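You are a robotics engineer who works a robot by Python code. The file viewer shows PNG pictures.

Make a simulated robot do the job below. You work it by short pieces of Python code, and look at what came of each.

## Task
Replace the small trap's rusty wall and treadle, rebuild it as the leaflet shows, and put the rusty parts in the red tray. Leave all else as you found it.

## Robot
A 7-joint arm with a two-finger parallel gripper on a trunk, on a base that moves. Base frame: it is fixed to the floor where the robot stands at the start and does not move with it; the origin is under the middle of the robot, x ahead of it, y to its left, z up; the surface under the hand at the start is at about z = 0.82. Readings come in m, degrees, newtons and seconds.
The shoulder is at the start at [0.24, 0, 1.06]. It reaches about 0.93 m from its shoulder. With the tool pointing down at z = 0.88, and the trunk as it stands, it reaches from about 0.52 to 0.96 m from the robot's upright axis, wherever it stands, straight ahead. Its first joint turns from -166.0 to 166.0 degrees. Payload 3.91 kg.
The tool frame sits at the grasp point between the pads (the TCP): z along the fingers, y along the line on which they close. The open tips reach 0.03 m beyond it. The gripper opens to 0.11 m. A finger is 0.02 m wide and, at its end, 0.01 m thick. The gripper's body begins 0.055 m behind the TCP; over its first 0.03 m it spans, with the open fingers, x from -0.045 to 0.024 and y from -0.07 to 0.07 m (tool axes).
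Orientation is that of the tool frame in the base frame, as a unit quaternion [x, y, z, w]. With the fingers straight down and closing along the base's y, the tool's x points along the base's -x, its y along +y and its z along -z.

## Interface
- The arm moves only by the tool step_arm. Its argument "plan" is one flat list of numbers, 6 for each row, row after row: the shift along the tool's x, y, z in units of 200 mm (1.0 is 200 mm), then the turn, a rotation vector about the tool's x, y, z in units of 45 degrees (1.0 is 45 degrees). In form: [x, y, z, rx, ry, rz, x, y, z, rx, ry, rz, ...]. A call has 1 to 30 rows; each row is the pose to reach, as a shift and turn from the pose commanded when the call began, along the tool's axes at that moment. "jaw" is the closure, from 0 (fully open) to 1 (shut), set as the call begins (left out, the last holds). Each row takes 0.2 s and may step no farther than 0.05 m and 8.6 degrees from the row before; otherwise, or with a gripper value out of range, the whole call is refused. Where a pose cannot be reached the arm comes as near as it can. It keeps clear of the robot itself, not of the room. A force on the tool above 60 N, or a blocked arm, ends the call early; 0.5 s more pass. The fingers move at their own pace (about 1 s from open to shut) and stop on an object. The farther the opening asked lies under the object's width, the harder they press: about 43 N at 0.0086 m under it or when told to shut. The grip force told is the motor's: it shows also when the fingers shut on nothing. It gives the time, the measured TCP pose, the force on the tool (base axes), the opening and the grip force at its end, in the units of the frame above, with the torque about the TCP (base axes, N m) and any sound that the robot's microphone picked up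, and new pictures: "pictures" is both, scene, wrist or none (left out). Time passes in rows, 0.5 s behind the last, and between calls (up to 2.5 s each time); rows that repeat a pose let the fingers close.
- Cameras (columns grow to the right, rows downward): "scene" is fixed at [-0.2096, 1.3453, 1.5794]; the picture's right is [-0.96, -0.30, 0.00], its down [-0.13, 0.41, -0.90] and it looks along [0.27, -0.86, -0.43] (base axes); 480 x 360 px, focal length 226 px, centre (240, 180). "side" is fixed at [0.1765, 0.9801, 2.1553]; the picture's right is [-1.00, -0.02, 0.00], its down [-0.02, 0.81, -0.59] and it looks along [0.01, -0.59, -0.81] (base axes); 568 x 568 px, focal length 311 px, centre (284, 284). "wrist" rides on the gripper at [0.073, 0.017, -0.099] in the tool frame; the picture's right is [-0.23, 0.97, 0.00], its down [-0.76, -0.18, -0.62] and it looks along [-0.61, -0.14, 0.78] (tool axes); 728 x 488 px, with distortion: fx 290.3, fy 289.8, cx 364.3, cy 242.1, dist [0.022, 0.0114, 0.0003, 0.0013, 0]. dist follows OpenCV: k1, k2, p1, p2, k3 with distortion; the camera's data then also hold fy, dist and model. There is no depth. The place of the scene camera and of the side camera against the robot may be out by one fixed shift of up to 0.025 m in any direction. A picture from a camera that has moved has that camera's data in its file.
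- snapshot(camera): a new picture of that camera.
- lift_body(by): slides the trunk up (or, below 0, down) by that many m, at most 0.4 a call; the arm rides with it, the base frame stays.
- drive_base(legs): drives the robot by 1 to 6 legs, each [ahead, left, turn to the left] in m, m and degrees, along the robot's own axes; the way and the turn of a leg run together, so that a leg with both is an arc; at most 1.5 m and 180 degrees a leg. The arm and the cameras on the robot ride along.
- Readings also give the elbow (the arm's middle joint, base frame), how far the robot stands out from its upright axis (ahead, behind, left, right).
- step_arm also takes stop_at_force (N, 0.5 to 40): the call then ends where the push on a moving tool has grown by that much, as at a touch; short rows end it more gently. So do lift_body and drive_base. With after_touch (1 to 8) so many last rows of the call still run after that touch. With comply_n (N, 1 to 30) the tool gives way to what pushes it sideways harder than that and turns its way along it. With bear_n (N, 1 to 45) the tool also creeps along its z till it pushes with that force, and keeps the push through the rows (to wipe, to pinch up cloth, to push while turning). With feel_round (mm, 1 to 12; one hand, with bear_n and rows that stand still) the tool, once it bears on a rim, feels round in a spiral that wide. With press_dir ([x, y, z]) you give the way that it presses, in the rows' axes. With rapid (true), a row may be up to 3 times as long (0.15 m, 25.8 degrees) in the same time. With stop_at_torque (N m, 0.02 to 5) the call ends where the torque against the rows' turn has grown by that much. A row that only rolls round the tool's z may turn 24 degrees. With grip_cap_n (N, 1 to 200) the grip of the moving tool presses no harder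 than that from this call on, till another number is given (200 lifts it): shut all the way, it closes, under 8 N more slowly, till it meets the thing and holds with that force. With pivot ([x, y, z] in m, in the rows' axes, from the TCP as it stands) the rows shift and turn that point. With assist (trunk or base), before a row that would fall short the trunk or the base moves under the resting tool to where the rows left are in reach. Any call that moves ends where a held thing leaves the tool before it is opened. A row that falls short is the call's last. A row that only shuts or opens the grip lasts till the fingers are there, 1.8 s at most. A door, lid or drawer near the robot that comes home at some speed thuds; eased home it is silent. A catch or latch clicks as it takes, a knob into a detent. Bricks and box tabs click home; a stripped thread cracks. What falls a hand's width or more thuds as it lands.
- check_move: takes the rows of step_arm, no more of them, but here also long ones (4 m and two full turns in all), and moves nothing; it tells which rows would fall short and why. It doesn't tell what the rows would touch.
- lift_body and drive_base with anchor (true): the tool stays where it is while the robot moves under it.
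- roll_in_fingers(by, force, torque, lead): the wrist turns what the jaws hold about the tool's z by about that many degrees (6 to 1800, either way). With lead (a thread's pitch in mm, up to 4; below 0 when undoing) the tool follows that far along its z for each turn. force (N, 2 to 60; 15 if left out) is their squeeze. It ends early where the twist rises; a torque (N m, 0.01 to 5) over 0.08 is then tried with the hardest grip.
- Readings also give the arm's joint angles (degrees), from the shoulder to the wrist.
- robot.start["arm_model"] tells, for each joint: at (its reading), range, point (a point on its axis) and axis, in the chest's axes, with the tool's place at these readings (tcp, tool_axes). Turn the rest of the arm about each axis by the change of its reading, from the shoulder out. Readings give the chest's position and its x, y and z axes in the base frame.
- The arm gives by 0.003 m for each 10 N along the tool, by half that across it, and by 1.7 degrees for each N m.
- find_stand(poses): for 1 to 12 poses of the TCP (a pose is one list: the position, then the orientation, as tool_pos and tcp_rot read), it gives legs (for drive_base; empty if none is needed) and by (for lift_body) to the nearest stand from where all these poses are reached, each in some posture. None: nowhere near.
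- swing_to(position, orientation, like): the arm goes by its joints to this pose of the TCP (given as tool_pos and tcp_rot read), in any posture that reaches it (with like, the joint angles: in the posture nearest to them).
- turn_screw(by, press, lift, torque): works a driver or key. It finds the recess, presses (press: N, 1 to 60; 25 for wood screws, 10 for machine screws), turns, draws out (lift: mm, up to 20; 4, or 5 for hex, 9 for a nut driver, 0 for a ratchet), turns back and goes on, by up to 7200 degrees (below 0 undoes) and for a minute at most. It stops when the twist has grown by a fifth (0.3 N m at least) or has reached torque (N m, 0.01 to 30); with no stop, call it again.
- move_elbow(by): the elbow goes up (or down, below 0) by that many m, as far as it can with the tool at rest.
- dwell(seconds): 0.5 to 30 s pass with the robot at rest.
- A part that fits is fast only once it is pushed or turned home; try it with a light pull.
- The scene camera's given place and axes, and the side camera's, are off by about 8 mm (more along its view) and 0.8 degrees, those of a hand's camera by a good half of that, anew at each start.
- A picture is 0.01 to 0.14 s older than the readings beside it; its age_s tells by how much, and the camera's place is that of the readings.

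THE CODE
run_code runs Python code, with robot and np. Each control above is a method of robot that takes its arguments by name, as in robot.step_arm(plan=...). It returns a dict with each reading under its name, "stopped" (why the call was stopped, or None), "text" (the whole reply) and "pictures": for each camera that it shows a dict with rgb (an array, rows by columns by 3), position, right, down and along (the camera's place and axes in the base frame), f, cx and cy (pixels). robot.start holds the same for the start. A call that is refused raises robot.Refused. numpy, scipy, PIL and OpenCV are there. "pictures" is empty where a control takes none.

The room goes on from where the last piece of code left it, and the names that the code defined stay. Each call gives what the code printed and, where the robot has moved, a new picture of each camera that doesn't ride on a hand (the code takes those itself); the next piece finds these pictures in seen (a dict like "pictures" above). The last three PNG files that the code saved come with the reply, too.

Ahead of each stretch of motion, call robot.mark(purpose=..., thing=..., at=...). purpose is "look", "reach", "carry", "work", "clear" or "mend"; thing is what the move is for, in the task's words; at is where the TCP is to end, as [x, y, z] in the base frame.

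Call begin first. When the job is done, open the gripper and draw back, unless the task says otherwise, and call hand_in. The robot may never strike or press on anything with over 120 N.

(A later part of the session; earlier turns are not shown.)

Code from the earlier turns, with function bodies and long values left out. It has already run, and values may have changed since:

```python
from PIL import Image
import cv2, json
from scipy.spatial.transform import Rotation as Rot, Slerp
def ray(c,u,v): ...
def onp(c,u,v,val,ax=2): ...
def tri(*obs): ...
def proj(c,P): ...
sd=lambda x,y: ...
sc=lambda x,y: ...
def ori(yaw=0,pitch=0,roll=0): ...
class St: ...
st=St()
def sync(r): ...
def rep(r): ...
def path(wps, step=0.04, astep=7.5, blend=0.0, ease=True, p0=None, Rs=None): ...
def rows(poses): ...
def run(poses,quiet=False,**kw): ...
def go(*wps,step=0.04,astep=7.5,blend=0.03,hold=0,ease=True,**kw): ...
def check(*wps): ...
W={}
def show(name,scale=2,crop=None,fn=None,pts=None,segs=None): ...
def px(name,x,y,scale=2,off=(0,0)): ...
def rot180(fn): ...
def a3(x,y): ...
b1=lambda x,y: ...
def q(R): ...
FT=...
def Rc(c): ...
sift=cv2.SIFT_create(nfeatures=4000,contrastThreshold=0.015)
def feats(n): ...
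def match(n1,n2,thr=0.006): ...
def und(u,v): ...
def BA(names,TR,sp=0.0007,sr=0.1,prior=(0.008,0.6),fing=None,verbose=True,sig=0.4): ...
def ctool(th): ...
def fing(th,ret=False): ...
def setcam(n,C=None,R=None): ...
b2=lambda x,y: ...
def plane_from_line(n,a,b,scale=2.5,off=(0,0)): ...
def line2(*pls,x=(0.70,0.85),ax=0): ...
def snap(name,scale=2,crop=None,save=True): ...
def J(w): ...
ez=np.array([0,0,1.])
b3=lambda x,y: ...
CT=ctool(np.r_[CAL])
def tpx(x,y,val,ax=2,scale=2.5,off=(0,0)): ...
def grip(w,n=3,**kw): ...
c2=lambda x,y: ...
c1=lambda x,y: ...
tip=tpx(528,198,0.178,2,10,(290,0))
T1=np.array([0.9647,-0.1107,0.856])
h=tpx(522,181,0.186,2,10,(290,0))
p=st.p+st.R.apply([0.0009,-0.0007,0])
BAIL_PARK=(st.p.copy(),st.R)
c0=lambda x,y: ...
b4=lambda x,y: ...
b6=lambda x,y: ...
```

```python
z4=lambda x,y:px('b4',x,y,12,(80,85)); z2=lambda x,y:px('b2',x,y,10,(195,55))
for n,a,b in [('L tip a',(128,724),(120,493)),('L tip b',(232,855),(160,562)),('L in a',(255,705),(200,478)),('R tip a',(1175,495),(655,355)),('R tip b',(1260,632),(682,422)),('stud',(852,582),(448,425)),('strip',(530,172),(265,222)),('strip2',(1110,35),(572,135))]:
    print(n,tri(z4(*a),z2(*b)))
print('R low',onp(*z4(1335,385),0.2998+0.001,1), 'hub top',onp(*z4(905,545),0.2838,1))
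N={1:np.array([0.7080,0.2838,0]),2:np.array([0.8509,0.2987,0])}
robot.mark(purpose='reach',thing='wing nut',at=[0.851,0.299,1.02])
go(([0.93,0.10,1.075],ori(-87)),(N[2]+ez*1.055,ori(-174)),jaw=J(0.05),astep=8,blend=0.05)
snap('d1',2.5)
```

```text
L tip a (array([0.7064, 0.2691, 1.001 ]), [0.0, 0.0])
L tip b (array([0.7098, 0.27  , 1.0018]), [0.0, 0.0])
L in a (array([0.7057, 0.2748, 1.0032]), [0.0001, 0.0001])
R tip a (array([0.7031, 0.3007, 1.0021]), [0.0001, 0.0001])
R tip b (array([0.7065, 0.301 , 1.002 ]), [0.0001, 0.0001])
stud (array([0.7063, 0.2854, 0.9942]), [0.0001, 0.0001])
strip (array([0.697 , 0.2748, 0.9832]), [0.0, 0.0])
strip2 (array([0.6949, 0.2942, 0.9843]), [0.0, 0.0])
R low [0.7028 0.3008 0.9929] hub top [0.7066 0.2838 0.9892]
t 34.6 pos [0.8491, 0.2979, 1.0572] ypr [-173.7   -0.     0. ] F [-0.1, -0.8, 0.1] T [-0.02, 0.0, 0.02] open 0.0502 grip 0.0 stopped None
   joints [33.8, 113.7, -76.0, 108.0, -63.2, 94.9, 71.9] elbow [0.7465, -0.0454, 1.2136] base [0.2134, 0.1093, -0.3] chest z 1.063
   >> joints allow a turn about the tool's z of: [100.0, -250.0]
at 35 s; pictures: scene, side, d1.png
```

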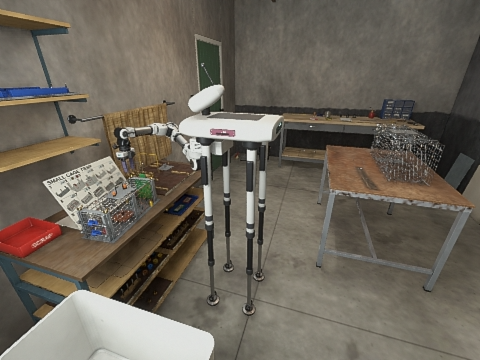

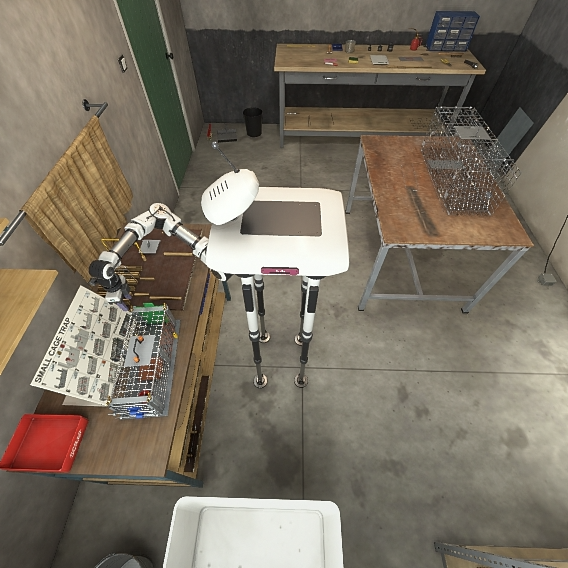

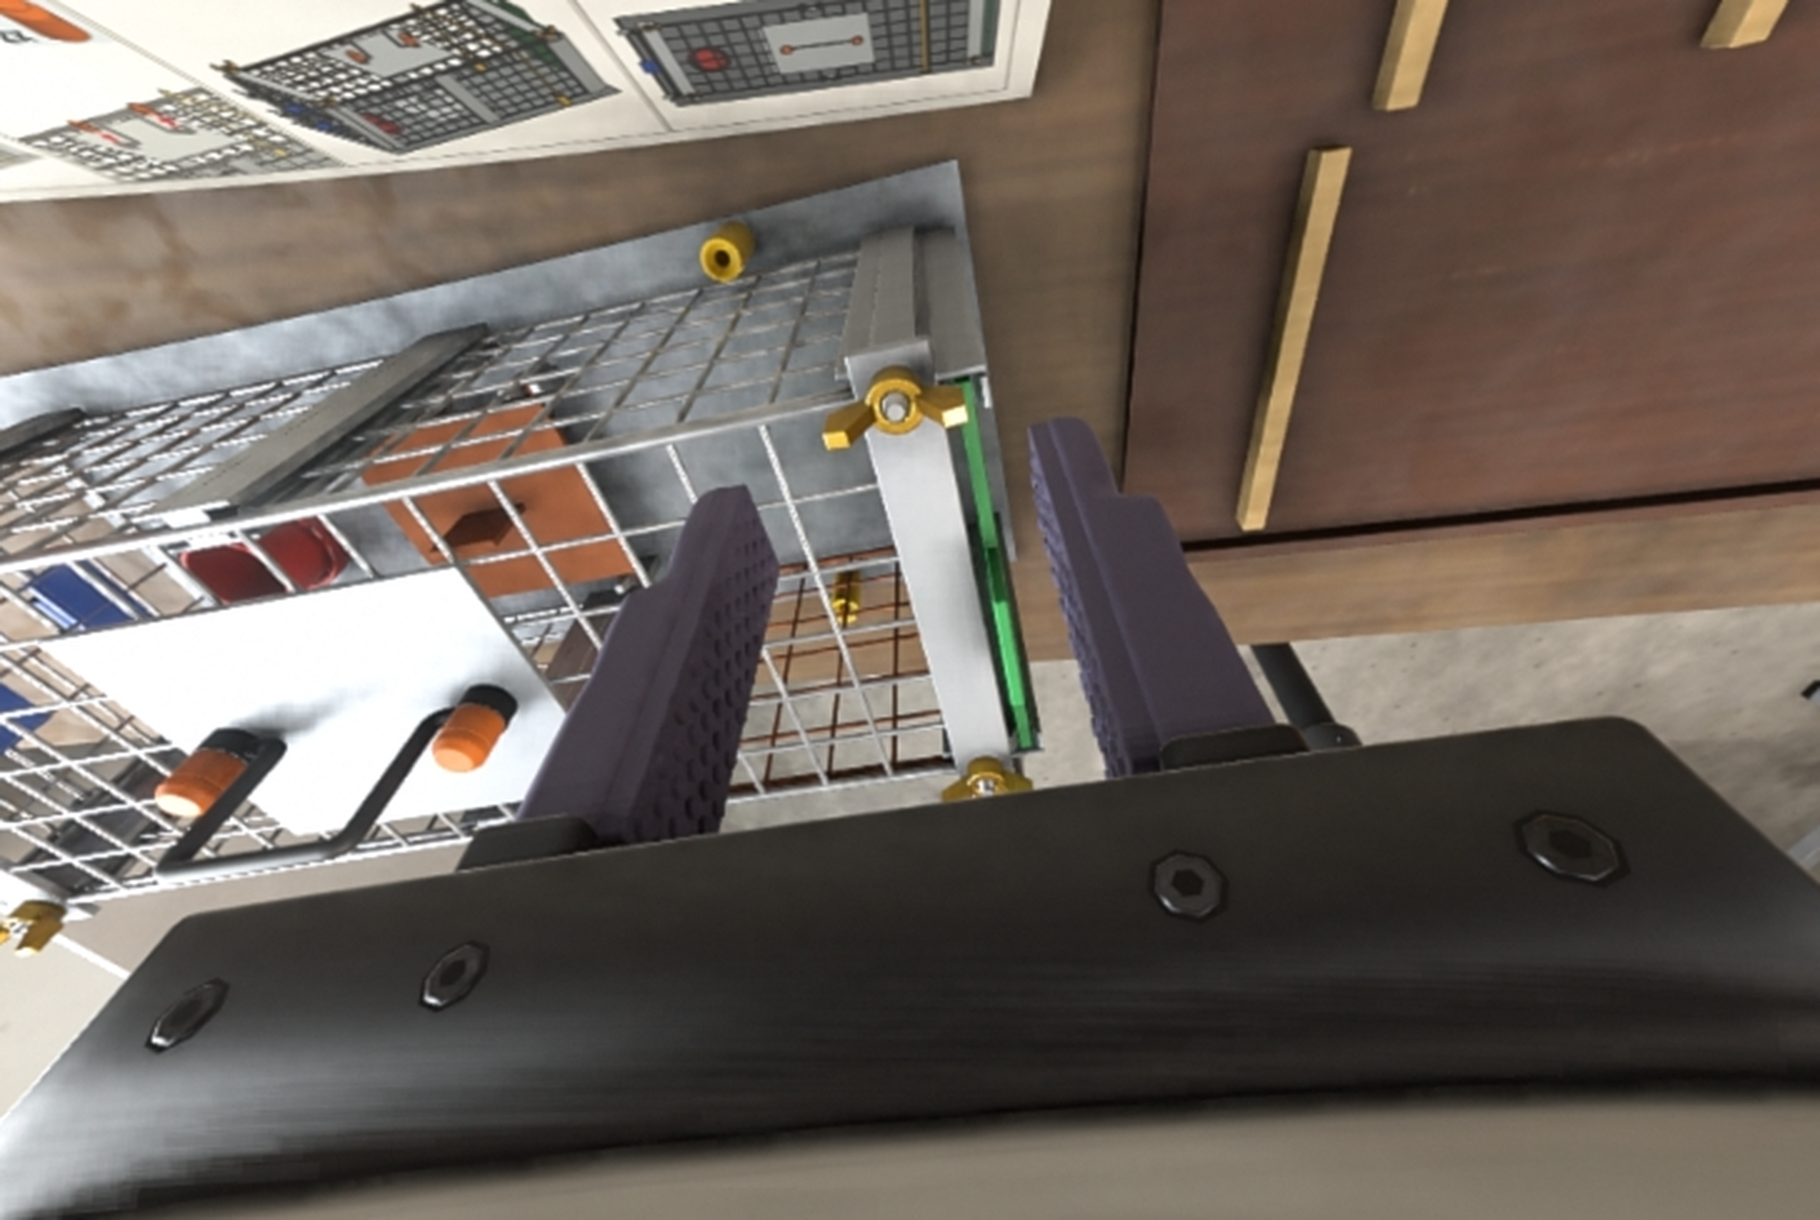

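```python
def gmask(n):
    o=W[n].get('open',0.11); m=np.ones((488,728),np.uint8)*255
    cv2.fillPoly(m,[np.array([(0,488),(0,465),(70,358),(650,280),(728,330),(728,488)],np.int32)],0)
    for s in (-1,1):
        P=np.array([[x,s*(o/2+y),z] for x in (-.013,.013) for y,z in ((-.002,.032),(.012,.032),(-.002,-.05),(.026,-.05))])
        q=proj(CT,P); cv2.fillConvexPoly(m,cv2.convexHull(np.round(q).astype(np.int32)),0)
    if n in ('b5','b6','c0','c1','c2','c3','c4'): cv2.polylines(m,[np.array([(345,18),(317,36),(355,200)],np.int32)],False,0,24)
    return m
FE={}
def feats(n):
    if n not in FE: FE[n]=sift.detectAndCompute(cv2.cvtColor(W[n]['rgb'],cv2.COLOR_RGB2GRAY),gmask(n))
    return FE[n]
d1=lambda x,y:px('d1',x,y,2.5)
names=['a0','a1','a2','a3','b1','b2','b3','b4','b6','c0','c1','c2','c3','c5','d1']
TR=[]
for i,a in enumerate(names):
    for b in names[i+1:]:
        if np.linalg.norm(W[a]['position']-W[b]['position'])<0.04: continue
        m=match(a,b,0.004)
        if b=='d1': print(a,len(m),end='; ')
        if len(m)>60: m=[m[k] for k in np.random.RandomState(0).choice(len(m),60,replace=False)]
        TR+=m
print(len(TR))
def man(*obs):
    o=[(n,*px(n,x,y,s)[1:]) for n,x,y,s in obs]; p,e=tri(*[(W[n],u,v) for n,u,v in o]); print(p,e); return (o,p,0.8)
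MAN=[man(('d1',957,160,2.5),('c1',1078,229,2.5),('a1',1135,53,2),('a0',1240,462,2)),
 man(('d1',1031,96,2.5),('c1',1032,268,2.5),('a1',1070,103,2)),
 man(('d1',722,258,2.5),('c1',1267,180,2.5),('c0',757,309,2)),
 man(('d1',453,568,2.5),('b2',1170,539,2.5),('b1',817,682,2.5),('b4',1243,719,2.5),('c0',869,312,2),('c1',1650,56,2.5)),
 man(('d1',896,409,2.5),('b2',802,672,2.5),('c1',1222,243,2.5)),
 man(('d1',987,790,2.5),('b2',600,244,2.5),('b4',377,334,2.5),('c0',554,117,2)),
 man(('d1',40,645,2.5),('b1',1189,585,2.5),('b2',1645,446,2.5),('c0',1127,260,2))]
th,X,cm,r=BA(names,TR+MAN,fing=fing,sr=0.15,verbose=2)
print(X[-len(MAN):]); print(fing(th,True))
```

```text
a0 1; a1 10; a2 12; a3 15; b1 1; b2 6; b3 1; b4 6; b6 2; c0 4; c1 15; c2 0; c3 0; c5 0; 1993
[0.8758 0.2747 0.824 ] [0.0011, 0.0003, 0.0008, 0.0006]
[0.893  0.2469 0.8253] [0.0007, 0.0011, 0.0005]
[0.8587 0.366  0.8499] [0.0012, 0.0013, 0.0009]
[0.8153 0.4262 0.9813] [0.0004, 0.0008, 0.0006, 0.0008, 0.0012, 0.0016]
[0.8511 0.2983 0.9872] [0.0003, 0.0003, 0.0005]
[0.7075 0.283  0.9884] [0.0013, 0.0002, 0.0016, 0.0009]
[0.8016 0.5551 0.981 ] [0.0012, 0.0011, 0.0012, 0.0011]
median px 0.10001602966921791
mount shift (tool axes, mm) [-6.3701  1.4956  9.4194] +- [0.4101 0.327  1.1294]
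mount turn (cam axes, deg) [-0.1269  0.3722 -0.2928] +- [0.0723 0.0639 0.0563]
a0 [-0.  -0.2 -0.3] [-0.05  0.04  0.01]
a1 [0.3 1.2 0.8] [-0.02  0.04  0.06]
a2 [ 0.1  0.  -0.5] [-0.03 -0.03  0.01]
a3 [-0.6 -0.2 -0.7] [-0.16  0.03  0.05]
b1 [0.1 0.2 0.3] [ 0.06 -0.2  -0.09]
b2 [-0.9  0.   0.6] [ 0.04 -0.01  0.11]
b3 [ 0.3  0.6 -1. ] [ 0.01 -0.03 -0.06]
b4 [ 0.4  0.3 -0.9] [-0.01  0.03  0.05]
b6 [ 0.5 -1.   0.9] [0.05 0.13 0.04]
c0 [ 0.7 -0.   0.5] [ 0.01 -0.08 -0.04]
c1 [-0.9 -0.3  0.6] [ 0.    0.06 -0.08]
c2 [-0.3 -0.5  0.2] [-0.02  0.04  0.07]
c3 [-0.3  0.7 -0.2] [ 0.14 -0.02 -0.06]
c5 [ 0.8 -0.3  0.2] [ 0.12 -0.02  0.07]
d1 [-0.1 -0.6 -0.4] [ 0.16  0.   -0.14]
[[0.8757 0.2747 0.8228]
 [0.8926 0.2465 0.8249]
 [0.8588 0.3647 0.8508]
 [0.8155 0.4259 0.9801]
 [0.851  0.2977 0.9868]
 [0.7079 0.2828 0.9881]
 [0.8017 0.5546 0.9802]]
[[ 0.0095 -0.0545  0.0271]
 [-0.0096 -0.0546  0.0271]
 [ 0.0094  0.0554  0.0271]
 [-0.0094  0.0552  0.0271]]
at 35 s; pictures: none, as the robot has not moved
```

```python
CAL=th[:6].copy(); CT=ctool(CAL)
for n in W: setcam(n)
for i,n in enumerate(names): setcam(n,cm[0][i],cm[1][i])
print(tpx(896,409,0.066), st.p)
robot.mark(purpose='reach',thing='wing nut',at=[0.851,0.298,1.016])
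d=tpx(896,409,0.066); d[2]=0
p=st.p+st.R.apply(d); p[2]=1.016
go((p,None),step=0.015)
snap('d2',save=False)
CR=(300,150,410,235)
show('d2',12,CR,'f1.png'); show('d1',12,(305,125,415,210),'f2.png')
```

```text
[0.001  0.0001 0.066 ] [0.8509 0.2987 1.055 ]
t 35.8 pos [0.8512, 0.2965, 1.0179] ypr [-173.6   -0.     0. ] F [-0.2, -0.1, -0.7] T [0.02, 0.01, 0.05] open 0.0502 grip 0.1 stopped None
   joints [34.0, 111.2, -79.7, 111.0, -66.7, 91.4, 72.7] elbow [0.7518, -0.0519, 1.2031] base [0.2134, 0.1093, -0.3] chest z 1.063
   >> joints allow a turn about the tool's z of: [100.0, -250.0]
at 36 s; pictures: scene, side, f1.png, f2.png
```

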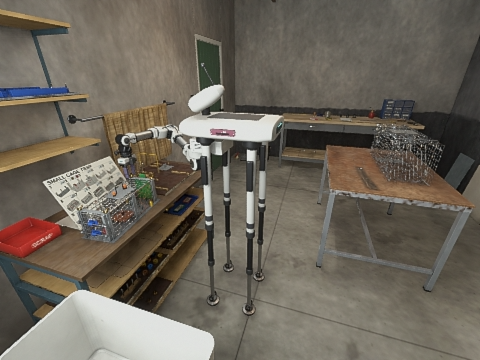

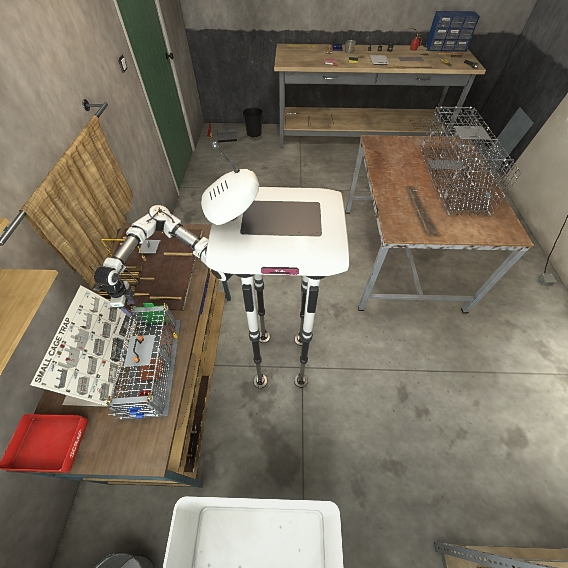

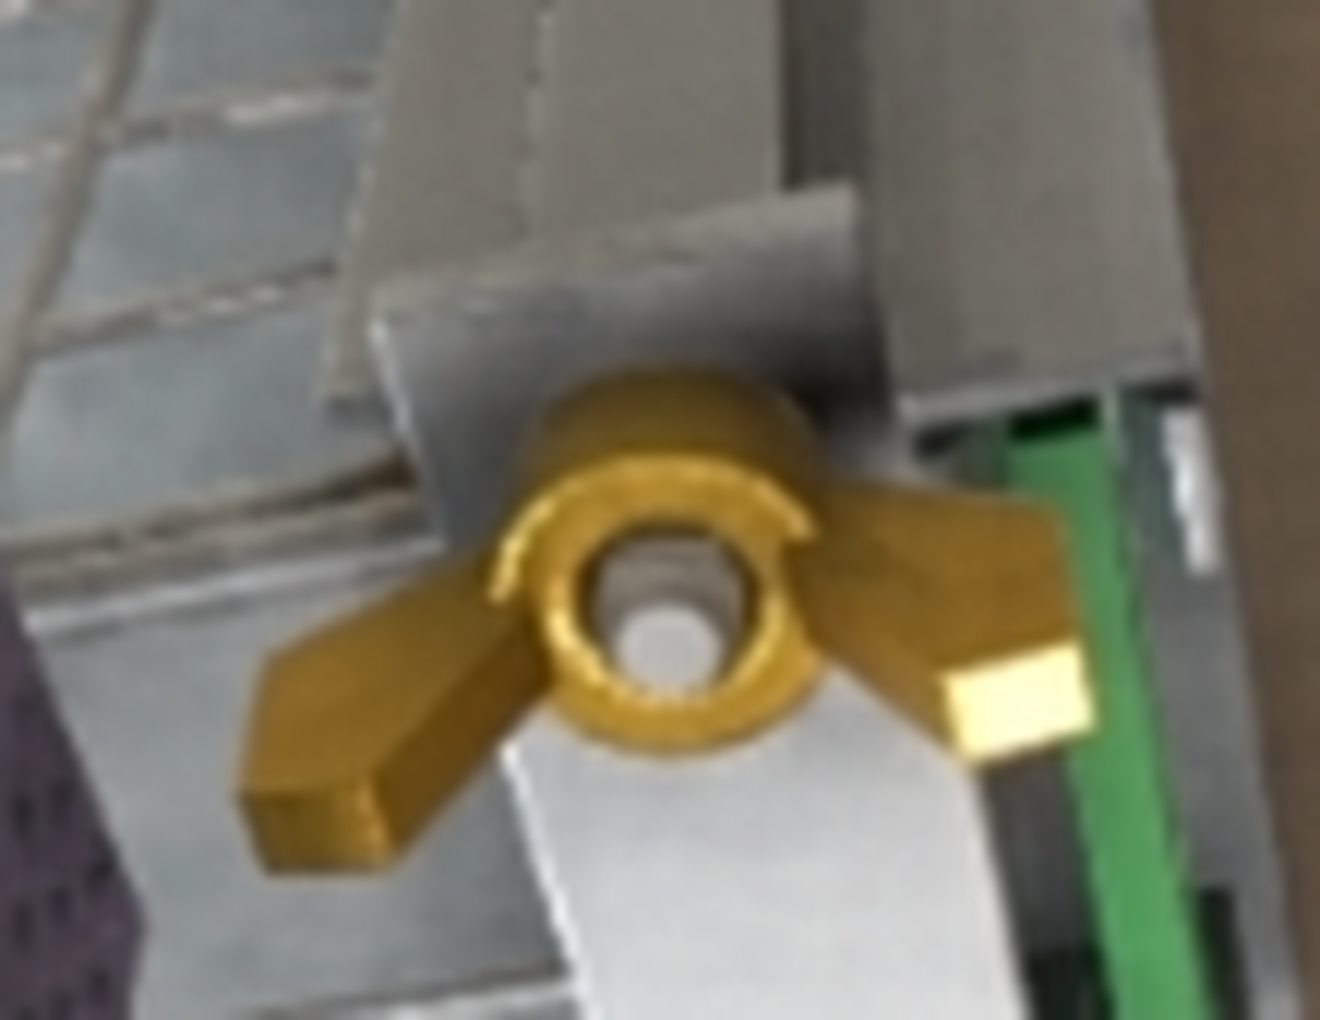

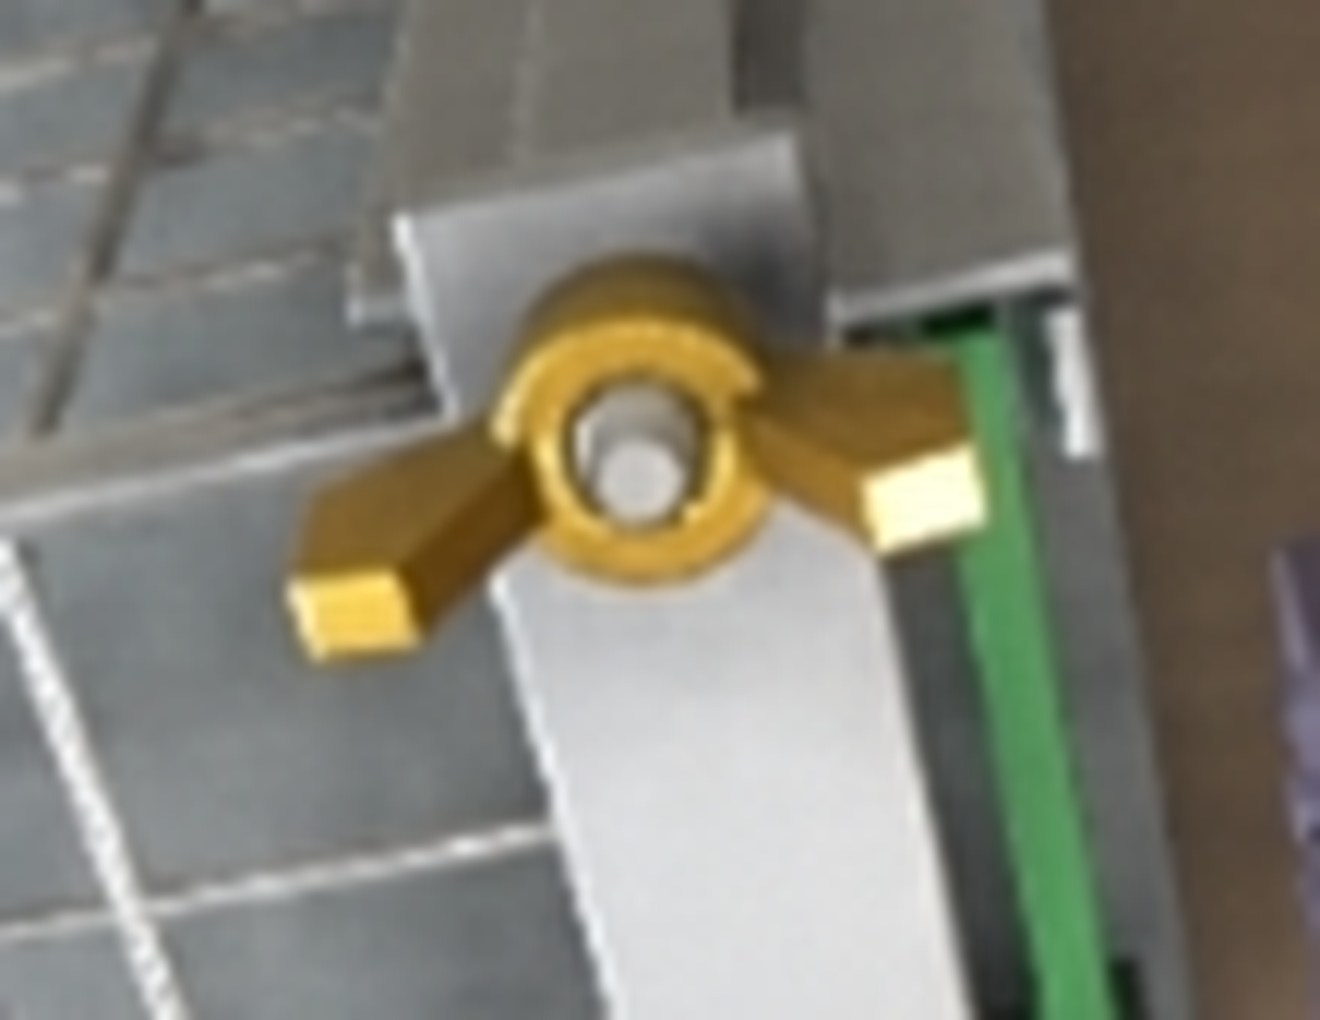

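```python
def tz(x,y,z,off=CR[:2],s=12): return tpx(x,y,z,2,s,off)
for z in (0.014,0.016,0.018,0.020,0.022):
    a,b=tz(251,834,z),tz(1088,686,z); c,d=tz(301,621,z+0.039,(305,125)),tz(980,485,z+0.039,(305,125))
    print(z,(a+b)/2,np.linalg.norm(a-b),(c+d)/2,np.linalg.norm(c-d), np.degrees(np.arctan2((a-b)[0],(b-a)[1])))
for z in (0.024,0.026,0.028,0.03): print(z,tz(669,650,z),tz(638,480,z+.039,(305,125)))
print('tips',onp(CT,*FT[0],0.0271))
```

```text
0.014 [ 0.0017 -0.0004  0.014 ] 0.030190042860104037 [0.0025 0.0004 0.053 ] 0.03040867599041466 0.9531643922247673
0.016 [ 0.0004 -0.0008  0.016 ] 0.030774099243439382 [0.0016 0.0001 0.055 ] 0.03083582239901113 0.953164392224753
0.018 [-0.0008 -0.0011  0.018 ] 0.03135815562677472 [ 0.0007 -0.0001  0.057 ] 0.0312629688076076 0.9531643922247648
0.02 [-0.0021 -0.0015  0.02  ] 0.03194221201011007 [-0.0002 -0.0004  0.059 ] 0.031690115216204066 0.9531643922247757
0.022 [-0.0033 -0.0018  0.022 ] 0.03252626839344541 [-0.0011 -0.0006  0.061 ] 0.03211726162480054 0.953164392224762
0.024 [ 0.0002 -0.0008  0.024 ] [0.0016 0.0001 0.063 ]
0.026 [-0.001  -0.0011  0.026 ] [ 0.0007 -0.0002  0.065 ]
0.028 [-0.0021 -0.0014  0.028 ] [-0.0001 -0.0004  0.067 ]
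0.03 [-0.0033 -0.0018  0.03  ] [-0.001  -0.0006  0.069 ]
tips [ 0.0095 -0.0545  0.0271]
at 36 s; pictures: none, as the robot has not moved
```

```python
show('b2',16,(295,250,345,290),'f1.png'); show('c1',16,(465,80,520,115),'f2.png')
```

```text
at 36 s; pictures: f1.png, f2.png
```

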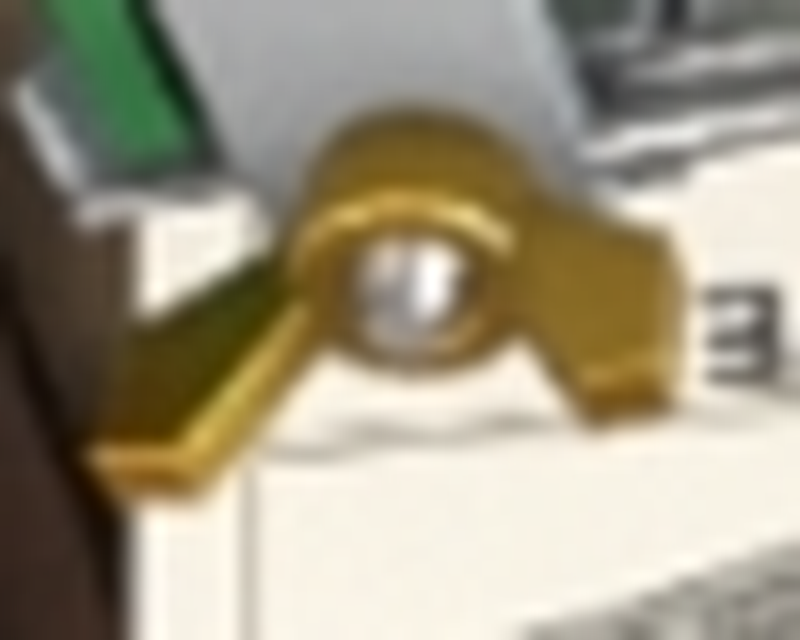

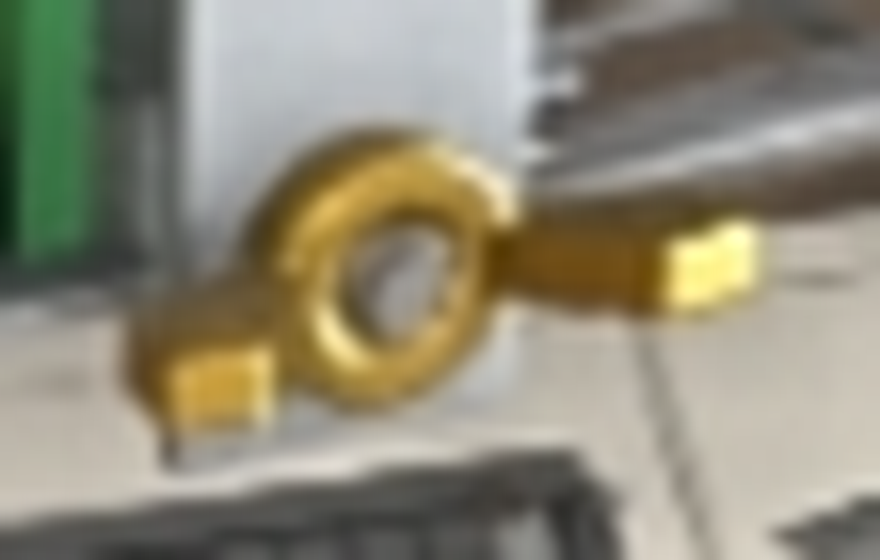

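```python
def mo(*obs):
    o=[(n,*px(n,x,y,s,off)[1:]) for n,x,y,s,off in obs]; p,e=tri(*[(W[n],u,v) for n,u,v in o]); return (o,p,1.0)
M2=[mo(('d2',318,830,12,CR[:2]),('d1',354,616,12,(305,125)),('b2',632,402,16,(295,250)),('c1',710,265,16,(465,80))),
    mo(('d2',1020,703,12,CR[:2]),('d1',924,498,12,(305,125)),('b2',146,473,16,(295,250)),('c1',222,390,16,(465,80))),
    mo(('d2',669,650,12,CR[:2]),('d1',638,480,12,(305,125)),('b2',408,322,16,(295,250)),('c1',408,296,16,(465,80)))]
T2=[]
for a in ['d1','c1','a3','b2','a2']: T2+=match(a,'d2',0.004)[:100]
names.append('d2'); TR+=T2; MAN+=M2
th,X,cm,r=BA(names,TR+MAN,fing=fing,sr=0.15)
CAL=th[:6].copy(); CT=ctool(CAL)
for i,n in enumerate(names): setcam(n,cm[0][i],cm[1][i])
def toolpose(n):
    c=W[n]; R=Rc(c)@Rc(CT).T; return c['position']-R@CT['position'],Rot.from_matrix(R)
def intool(n,P):
    p,R=toolpose(n); return R.inv().apply(np.array(P)-p)
print(X[-3:],intool('d2',X[-3:]),toolpose('d2')[0],r[-12:].ravel())
```

```text
median px 0.10198724785324463
mount shift (tool axes, mm) [-5.7725  0.9973  9.2379] +- [0.3411 0.2784 1.1184]
mount turn (cam axes, deg) [-0.1838  0.491  -0.2433] +- [0.0627 0.0589 0.0531]
[[0.8493 0.3112 0.9981]
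 [0.852  0.2847 0.9981]
 [0.8506 0.2979 0.9894]] [[-0.0009 -0.0148  0.0183]
 [-0.0012  0.0118  0.0184]
 [-0.0012 -0.0015  0.027 ]] [0.8518 0.2965 1.0164] [-0.1861  0.1148 -0.0217 -0.0772 -0.3902 -0.2355 -0.0828  0.1673  0.0724 -0.1098  0.0318  0.1469  0.642   0.3997 -0.177  -0.2336 -0.0312 -0.1913
  0.081   0.082  -0.0497  0.2327  0.1524 -0.3655]
at 36 s; pictures: none, as the robot has not moved
```

```python
p=st.p+st.R.apply([-0.001,-0.0014,0])
robot.mark(purpose='work',thing='wing nut',at=list(map(float,p)))
r=run([(p,st.R)]*3,jaw=1.0)
snap('d3',save=False)
def rollposes(deg,dz=0,step=22):
    n=int(np.ceil(abs(deg)/step)); 
    w=np.ones(n)
    if n>=5:
        n+=1; w=np.ones(n); w[0]=.55; w[-1]=.55
    f=np.cumsum(w)/w.sum()
    return [(st.p+ez*dz*k, st.R*Rot.from_euler('z',-deg*k,degrees=True)) for k in f]
r=run(rollposes(36,0.0001,step=6),stop_at_torque=1.2)
snap('d4',save=False); show('d3',8,CR,'f1.png'); show('d4',8,CR,'f2.png')
```

```text
t 36.8 pos [0.8504, 0.2982, 1.0174] ypr [-173.6   -0.    -0.1] F [0.2, 0.2, 0.1] T [0.03, -0.01, 0.0] open 0.0305 grip 43.3 stopped None
   joints [33.9, 111.3, -79.6, 111.3, -66.6, 91.3, 73.0] elbow [0.7518, -0.0519, 1.2031] base [0.2134, 0.1093, -0.3] chest z 1.063
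   >> mean force: [-0.34, 0.38, -0.12]
   >> joints allow a turn about the tool's z of: [100.0, -250.0]
t 38.6 pos [0.8507, 0.2977, 1.0175] ypr [-138.1    0.1   -0. ] F [-1.9, -4.2, 0.0] T [0.08, -0.01, -0.02] open 0.0305 grip 42.3 stopped None
   joints [32.8, 106.2, -76.6, 111.1, -69.9, 96.1, 39.2] elbow [0.7624, -0.05, 1.17] base [0.2134, 0.1093, -0.3] chest z 1.0629
   >> joints allow a turn about the tool's z of: [140.0, -210.0]
at 39 s; pictures: scene, side, f1.png, f2.png
```

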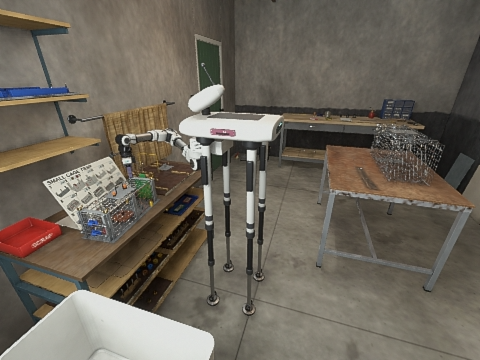

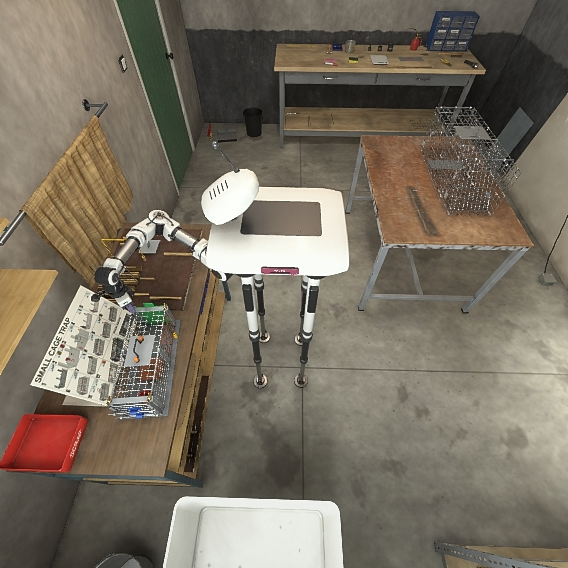

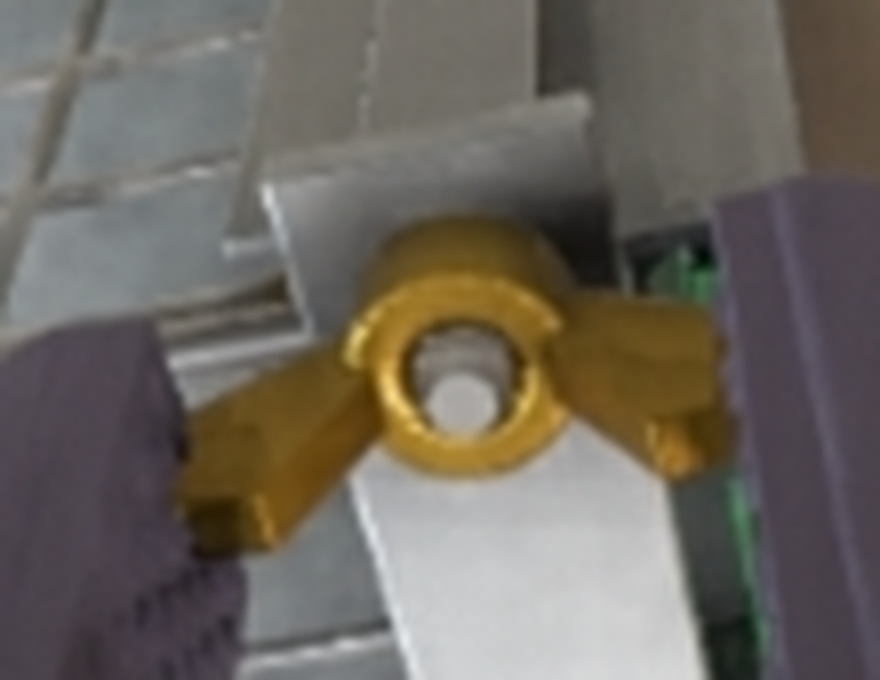

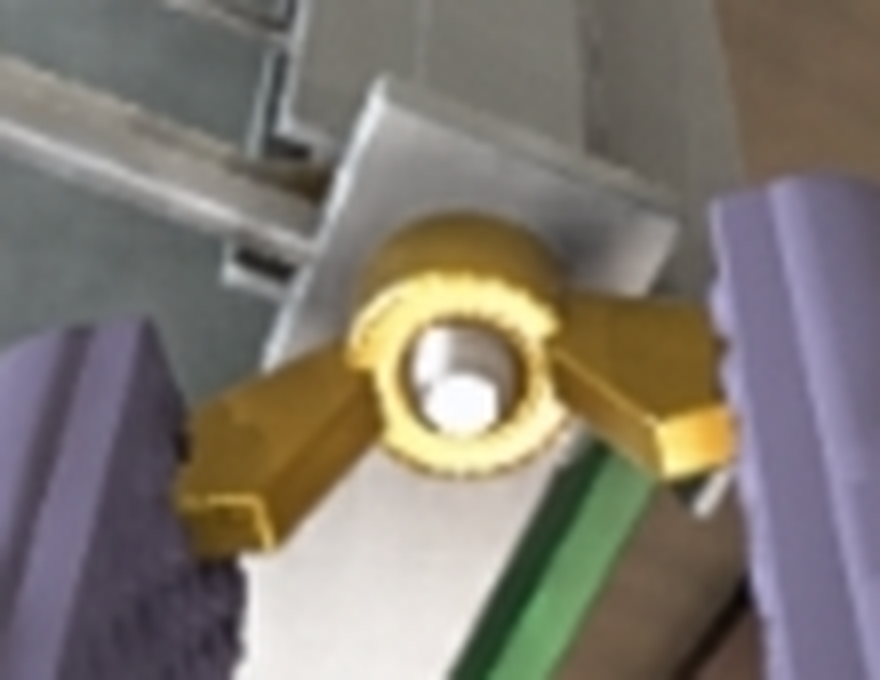

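```python
r=run(rollposes(60,0.00015,step=20))
if np.linalg.norm(r['ft_force'])<9: r=run(rollposes(84,0.00025,step=21))
snap('d5',save=False); show('d5',8,CR,'f1.png'); show('d5',2)
```

```text
t 39.5 pos [0.8506, 0.2976, 1.0169] ypr [-77.9  -0.   -0.2] F [1.5, -1.2, -0.2] T [-0.18, -0.1, -0.03] open 0.0305 grip 42.3 stopped None
   joints [31.8, 102.5, -74.1, 111.0, -72.4, 99.9, -19.6] elbow [0.771, -0.0459, 1.1494] base [0.2134, 0.1093, -0.3] chest z 1.0624
   >> joints allow a turn about the tool's z of: [200.0, -150.0]
t 40.7 pos [0.8519, 0.2987, 1.018] ypr [ 6.1 -0.   0. ] F [4.0, -0.6, 0.4] T [-0.05, 0.02, -0.02] open 0.0305 grip 43.7 stopped None
   joints [31.7, 103.1, -74.4, 110.7, -72.0, 99.6, -104.0] elbow [0.7686, -0.0464, 1.1515] base [0.2134, 0.1093, -0.3] chest z 1.0621
   >> joints allow a turn about the tool's z of: [280.0, -70.0]
at 41 s; pictures: scene, side, f1.png, d5.png
```

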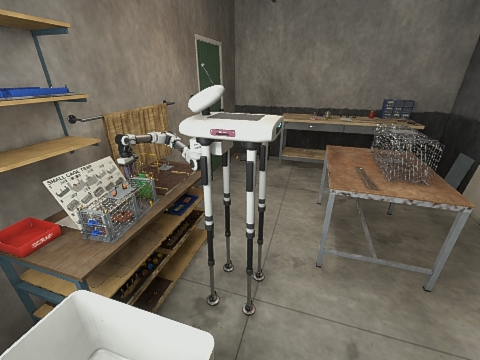

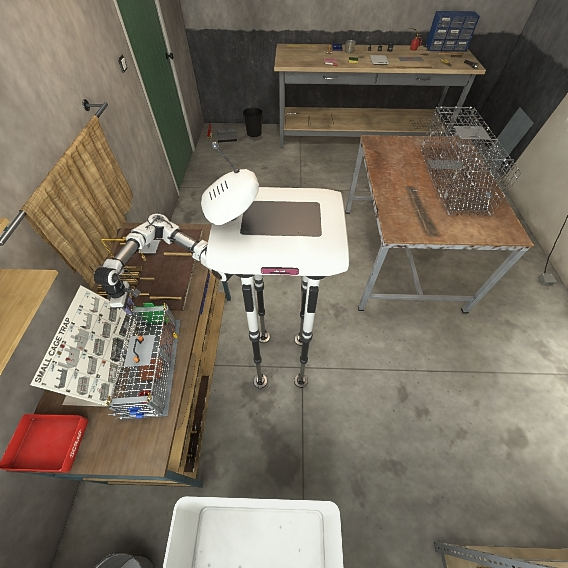

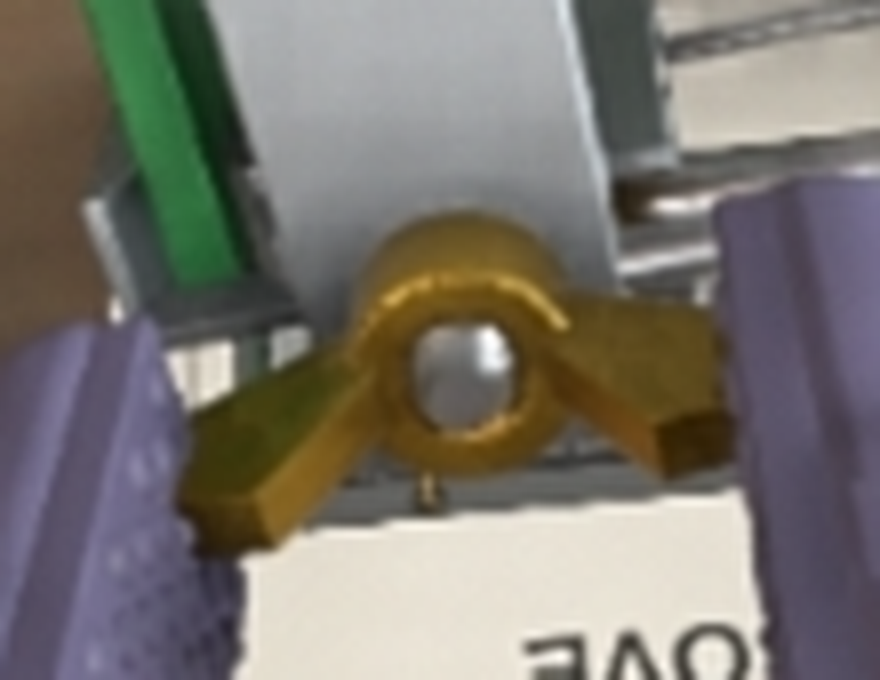

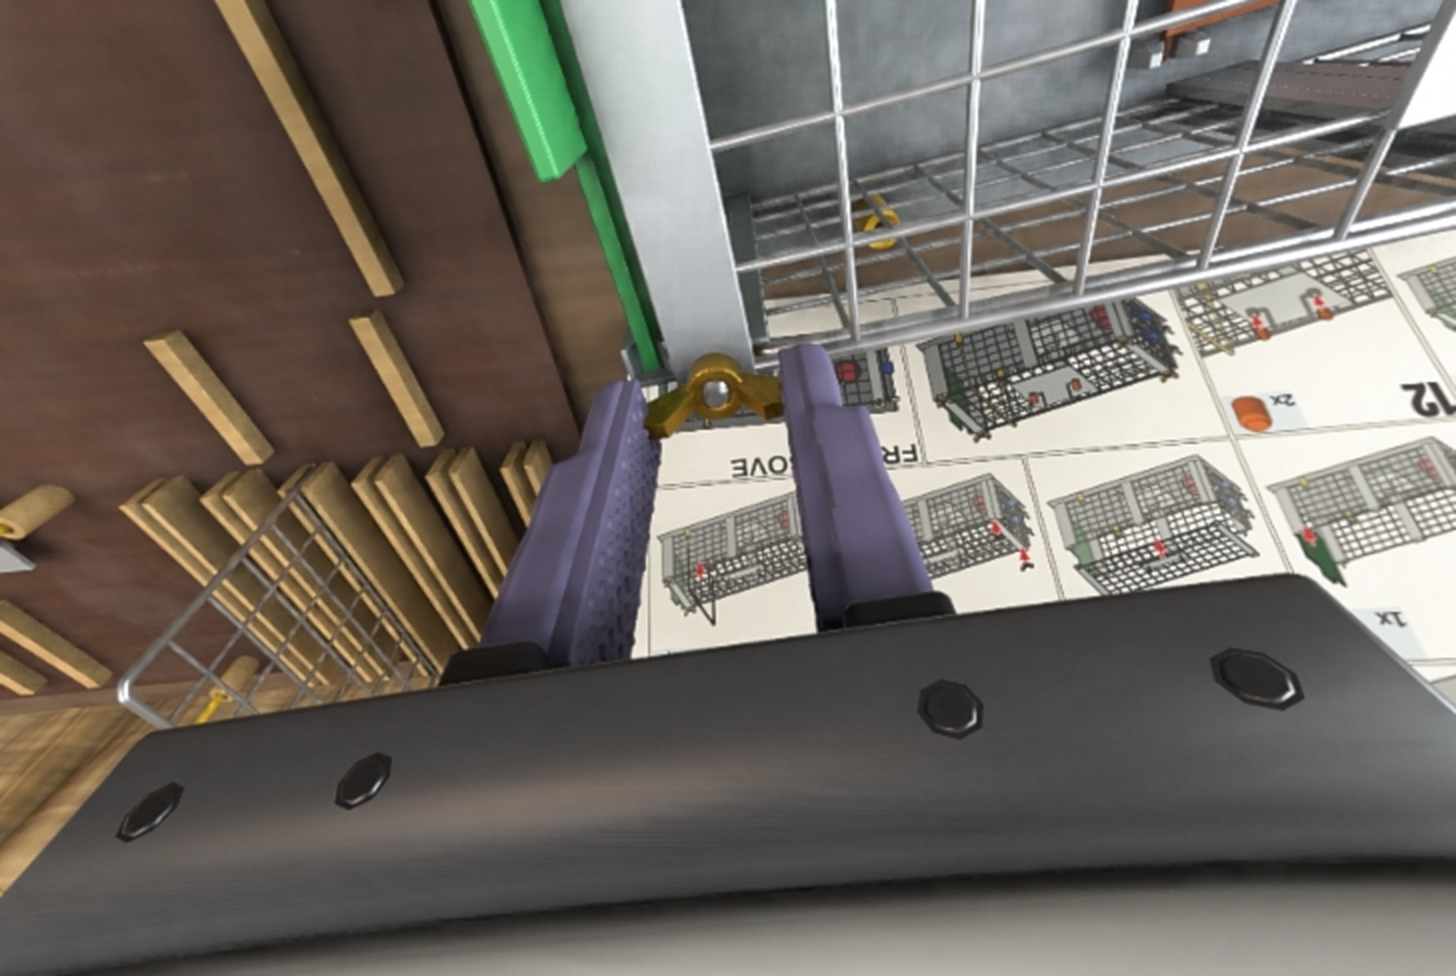

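```python
import re
def meanF(r):
    for k in r:
        if k.startswith('mean force'): return np.array(r[k])
    m=re.search(r'mean force: (\[.*?\])',r['text']); return np.array(eval(m.group(1))) if m else np.array(r['ft_force'])
def heard(r): return [l for l in r['text'].split('\n') if l.startswith('heard')]
def here(n=1): return [(st.p.copy(),st.R)]*n
def crops(ns,fn,crop=CR,s=4,cols=4):
    ims=[np.array(Image.fromarray(W[n]['rgb']).crop(crop).resize(((crop[2]-crop[0])*s,(crop[3]-crop[1])*s),Image.LANCZOS)) for n in ns]
    cols=min(cols,len(ims))
    while len(ims)%cols: ims.append(ims[0]*0)
    Image.fromarray(np.vstack([np.hstack(ims[i:i+cols]) for i in range(0,len(ims),cols)])).save(fn)
def undo_stroke(tag,pull_prev,pull,lead=0.0005,deg=180,back=180):
    run(here()+rollposes(-back,-pull_prev,step=23),quiet=True,jaw=J(0.043))
    ps=rollposes(deg,lead*deg/180+pull,step=23)
    r=run(here()+ps+[ps[-1]]*2,quiet=True,jaw=1.0)
    snap(tag,save=False)
    F=meanF(r); print(tag,'t',r['t'],'z',round(st.p[2],4),r['tool_pos'],'F',F,'Tz',r['ft_torque'][2],'open',r['opening'],r['stopped'],heard(r))
    return F,r
st_shift=None
F,r=undo_stroke('u2_1',0,0.001)
if F[2]<-1.2 and np.linalg.norm(F[:2])<9: F,r=undo_stroke('u2_2',0.001,0.001)
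crops([n for n in ['d3','d5','u2_1','u2_2'] if n in W],'f1.png',s=6,cols=2)
```

```text
u2_1 t 46.8 z 1.018 [0.8522, 0.299, 1.0173] F [ 3.45 -1.25 -0.69] Tz -0.02 open 0.0304 None []
at 47 s; pictures: scene, side, f1.png
```

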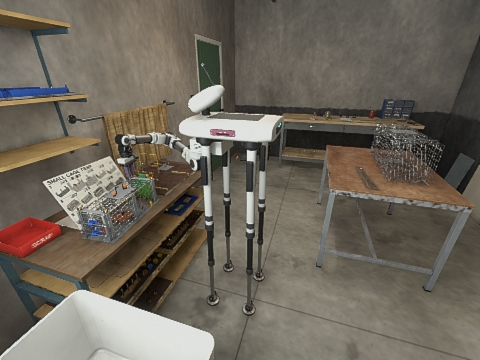

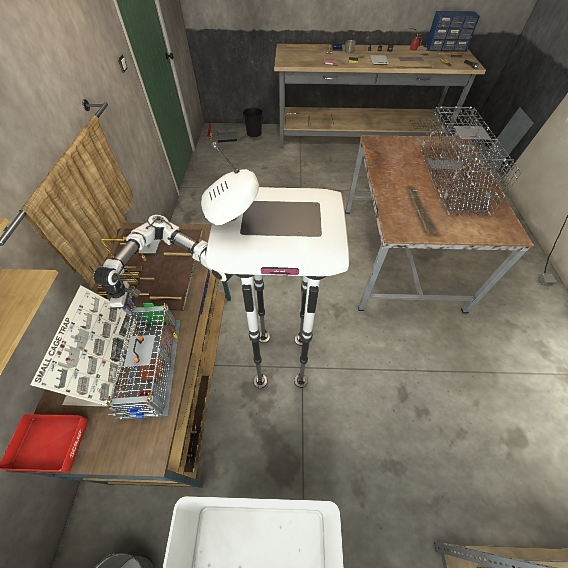

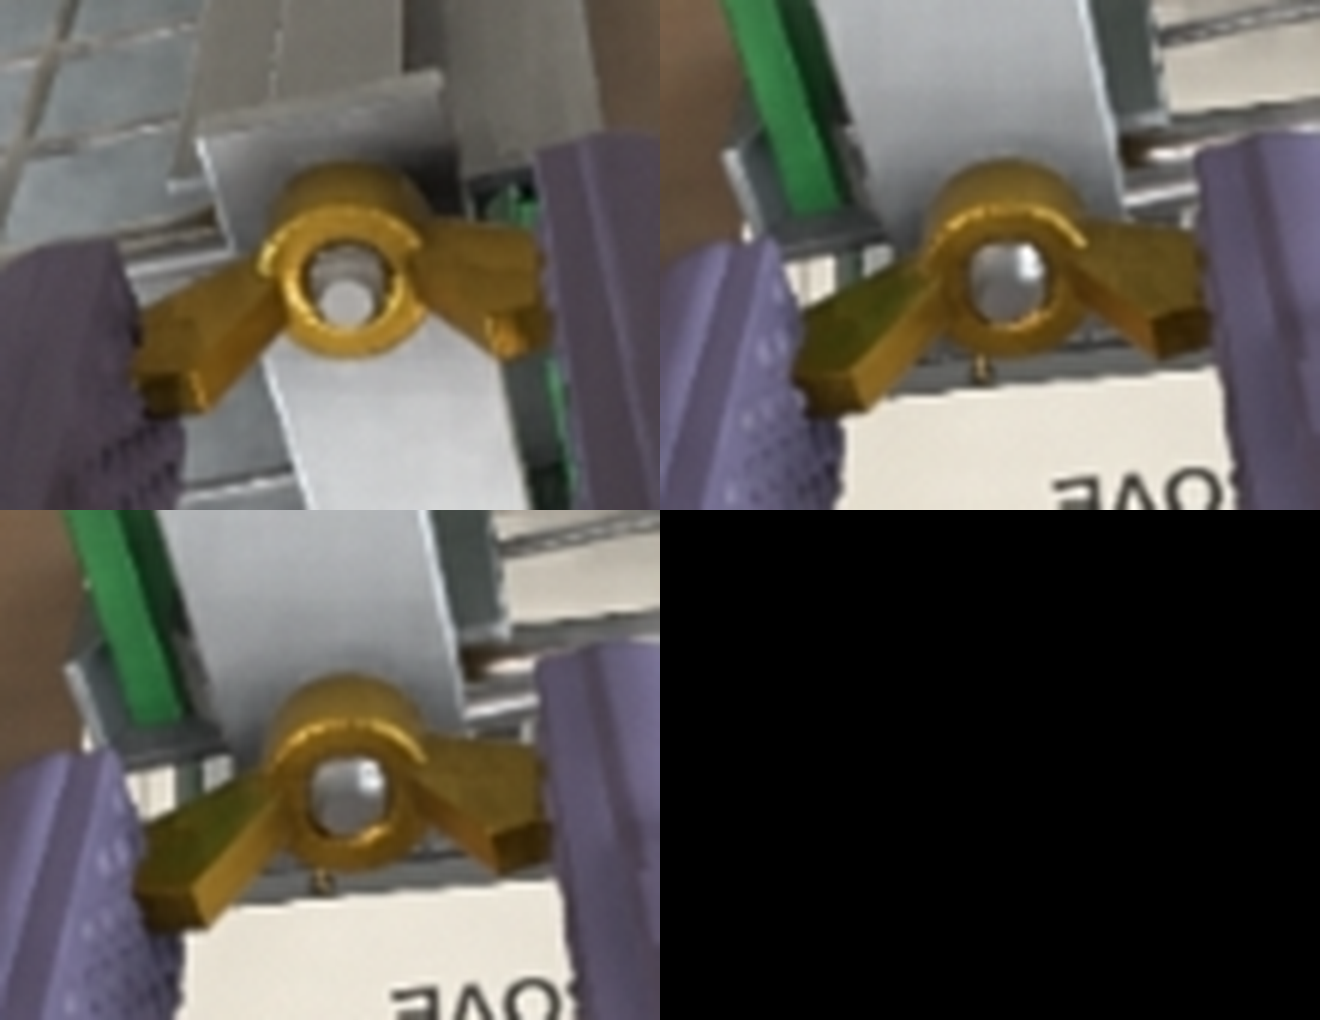

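```python
r=run([(st.p+ez*0.0015,st.R)]*4)
snap('u2_1b',save=False); crops(['u2_1','u2_1b'],'f1.png',s=6)
```

```text
t 47.7 pos [0.8523, 0.299, 1.0173] ypr [ 6.3 -0.   0. ] F [2.0, -2.0, -2.2] T [-0.23, -0.15, -0.04] open 0.0304 grip 42.8 stopped None
   joints [31.4, 102.3, -73.6, 110.8, -72.5, 100.5, -103.8] elbow [0.7728, -0.0443, 1.1464] base [0.2134, 0.1093, -0.3] chest z 1.0616
   >> mean force: [2.77, -1.53, -1.92]
   >> joints allow a turn about the tool's z of: [280.0, -70.0]
at 48 s; pictures: scene, side, f1.png
```

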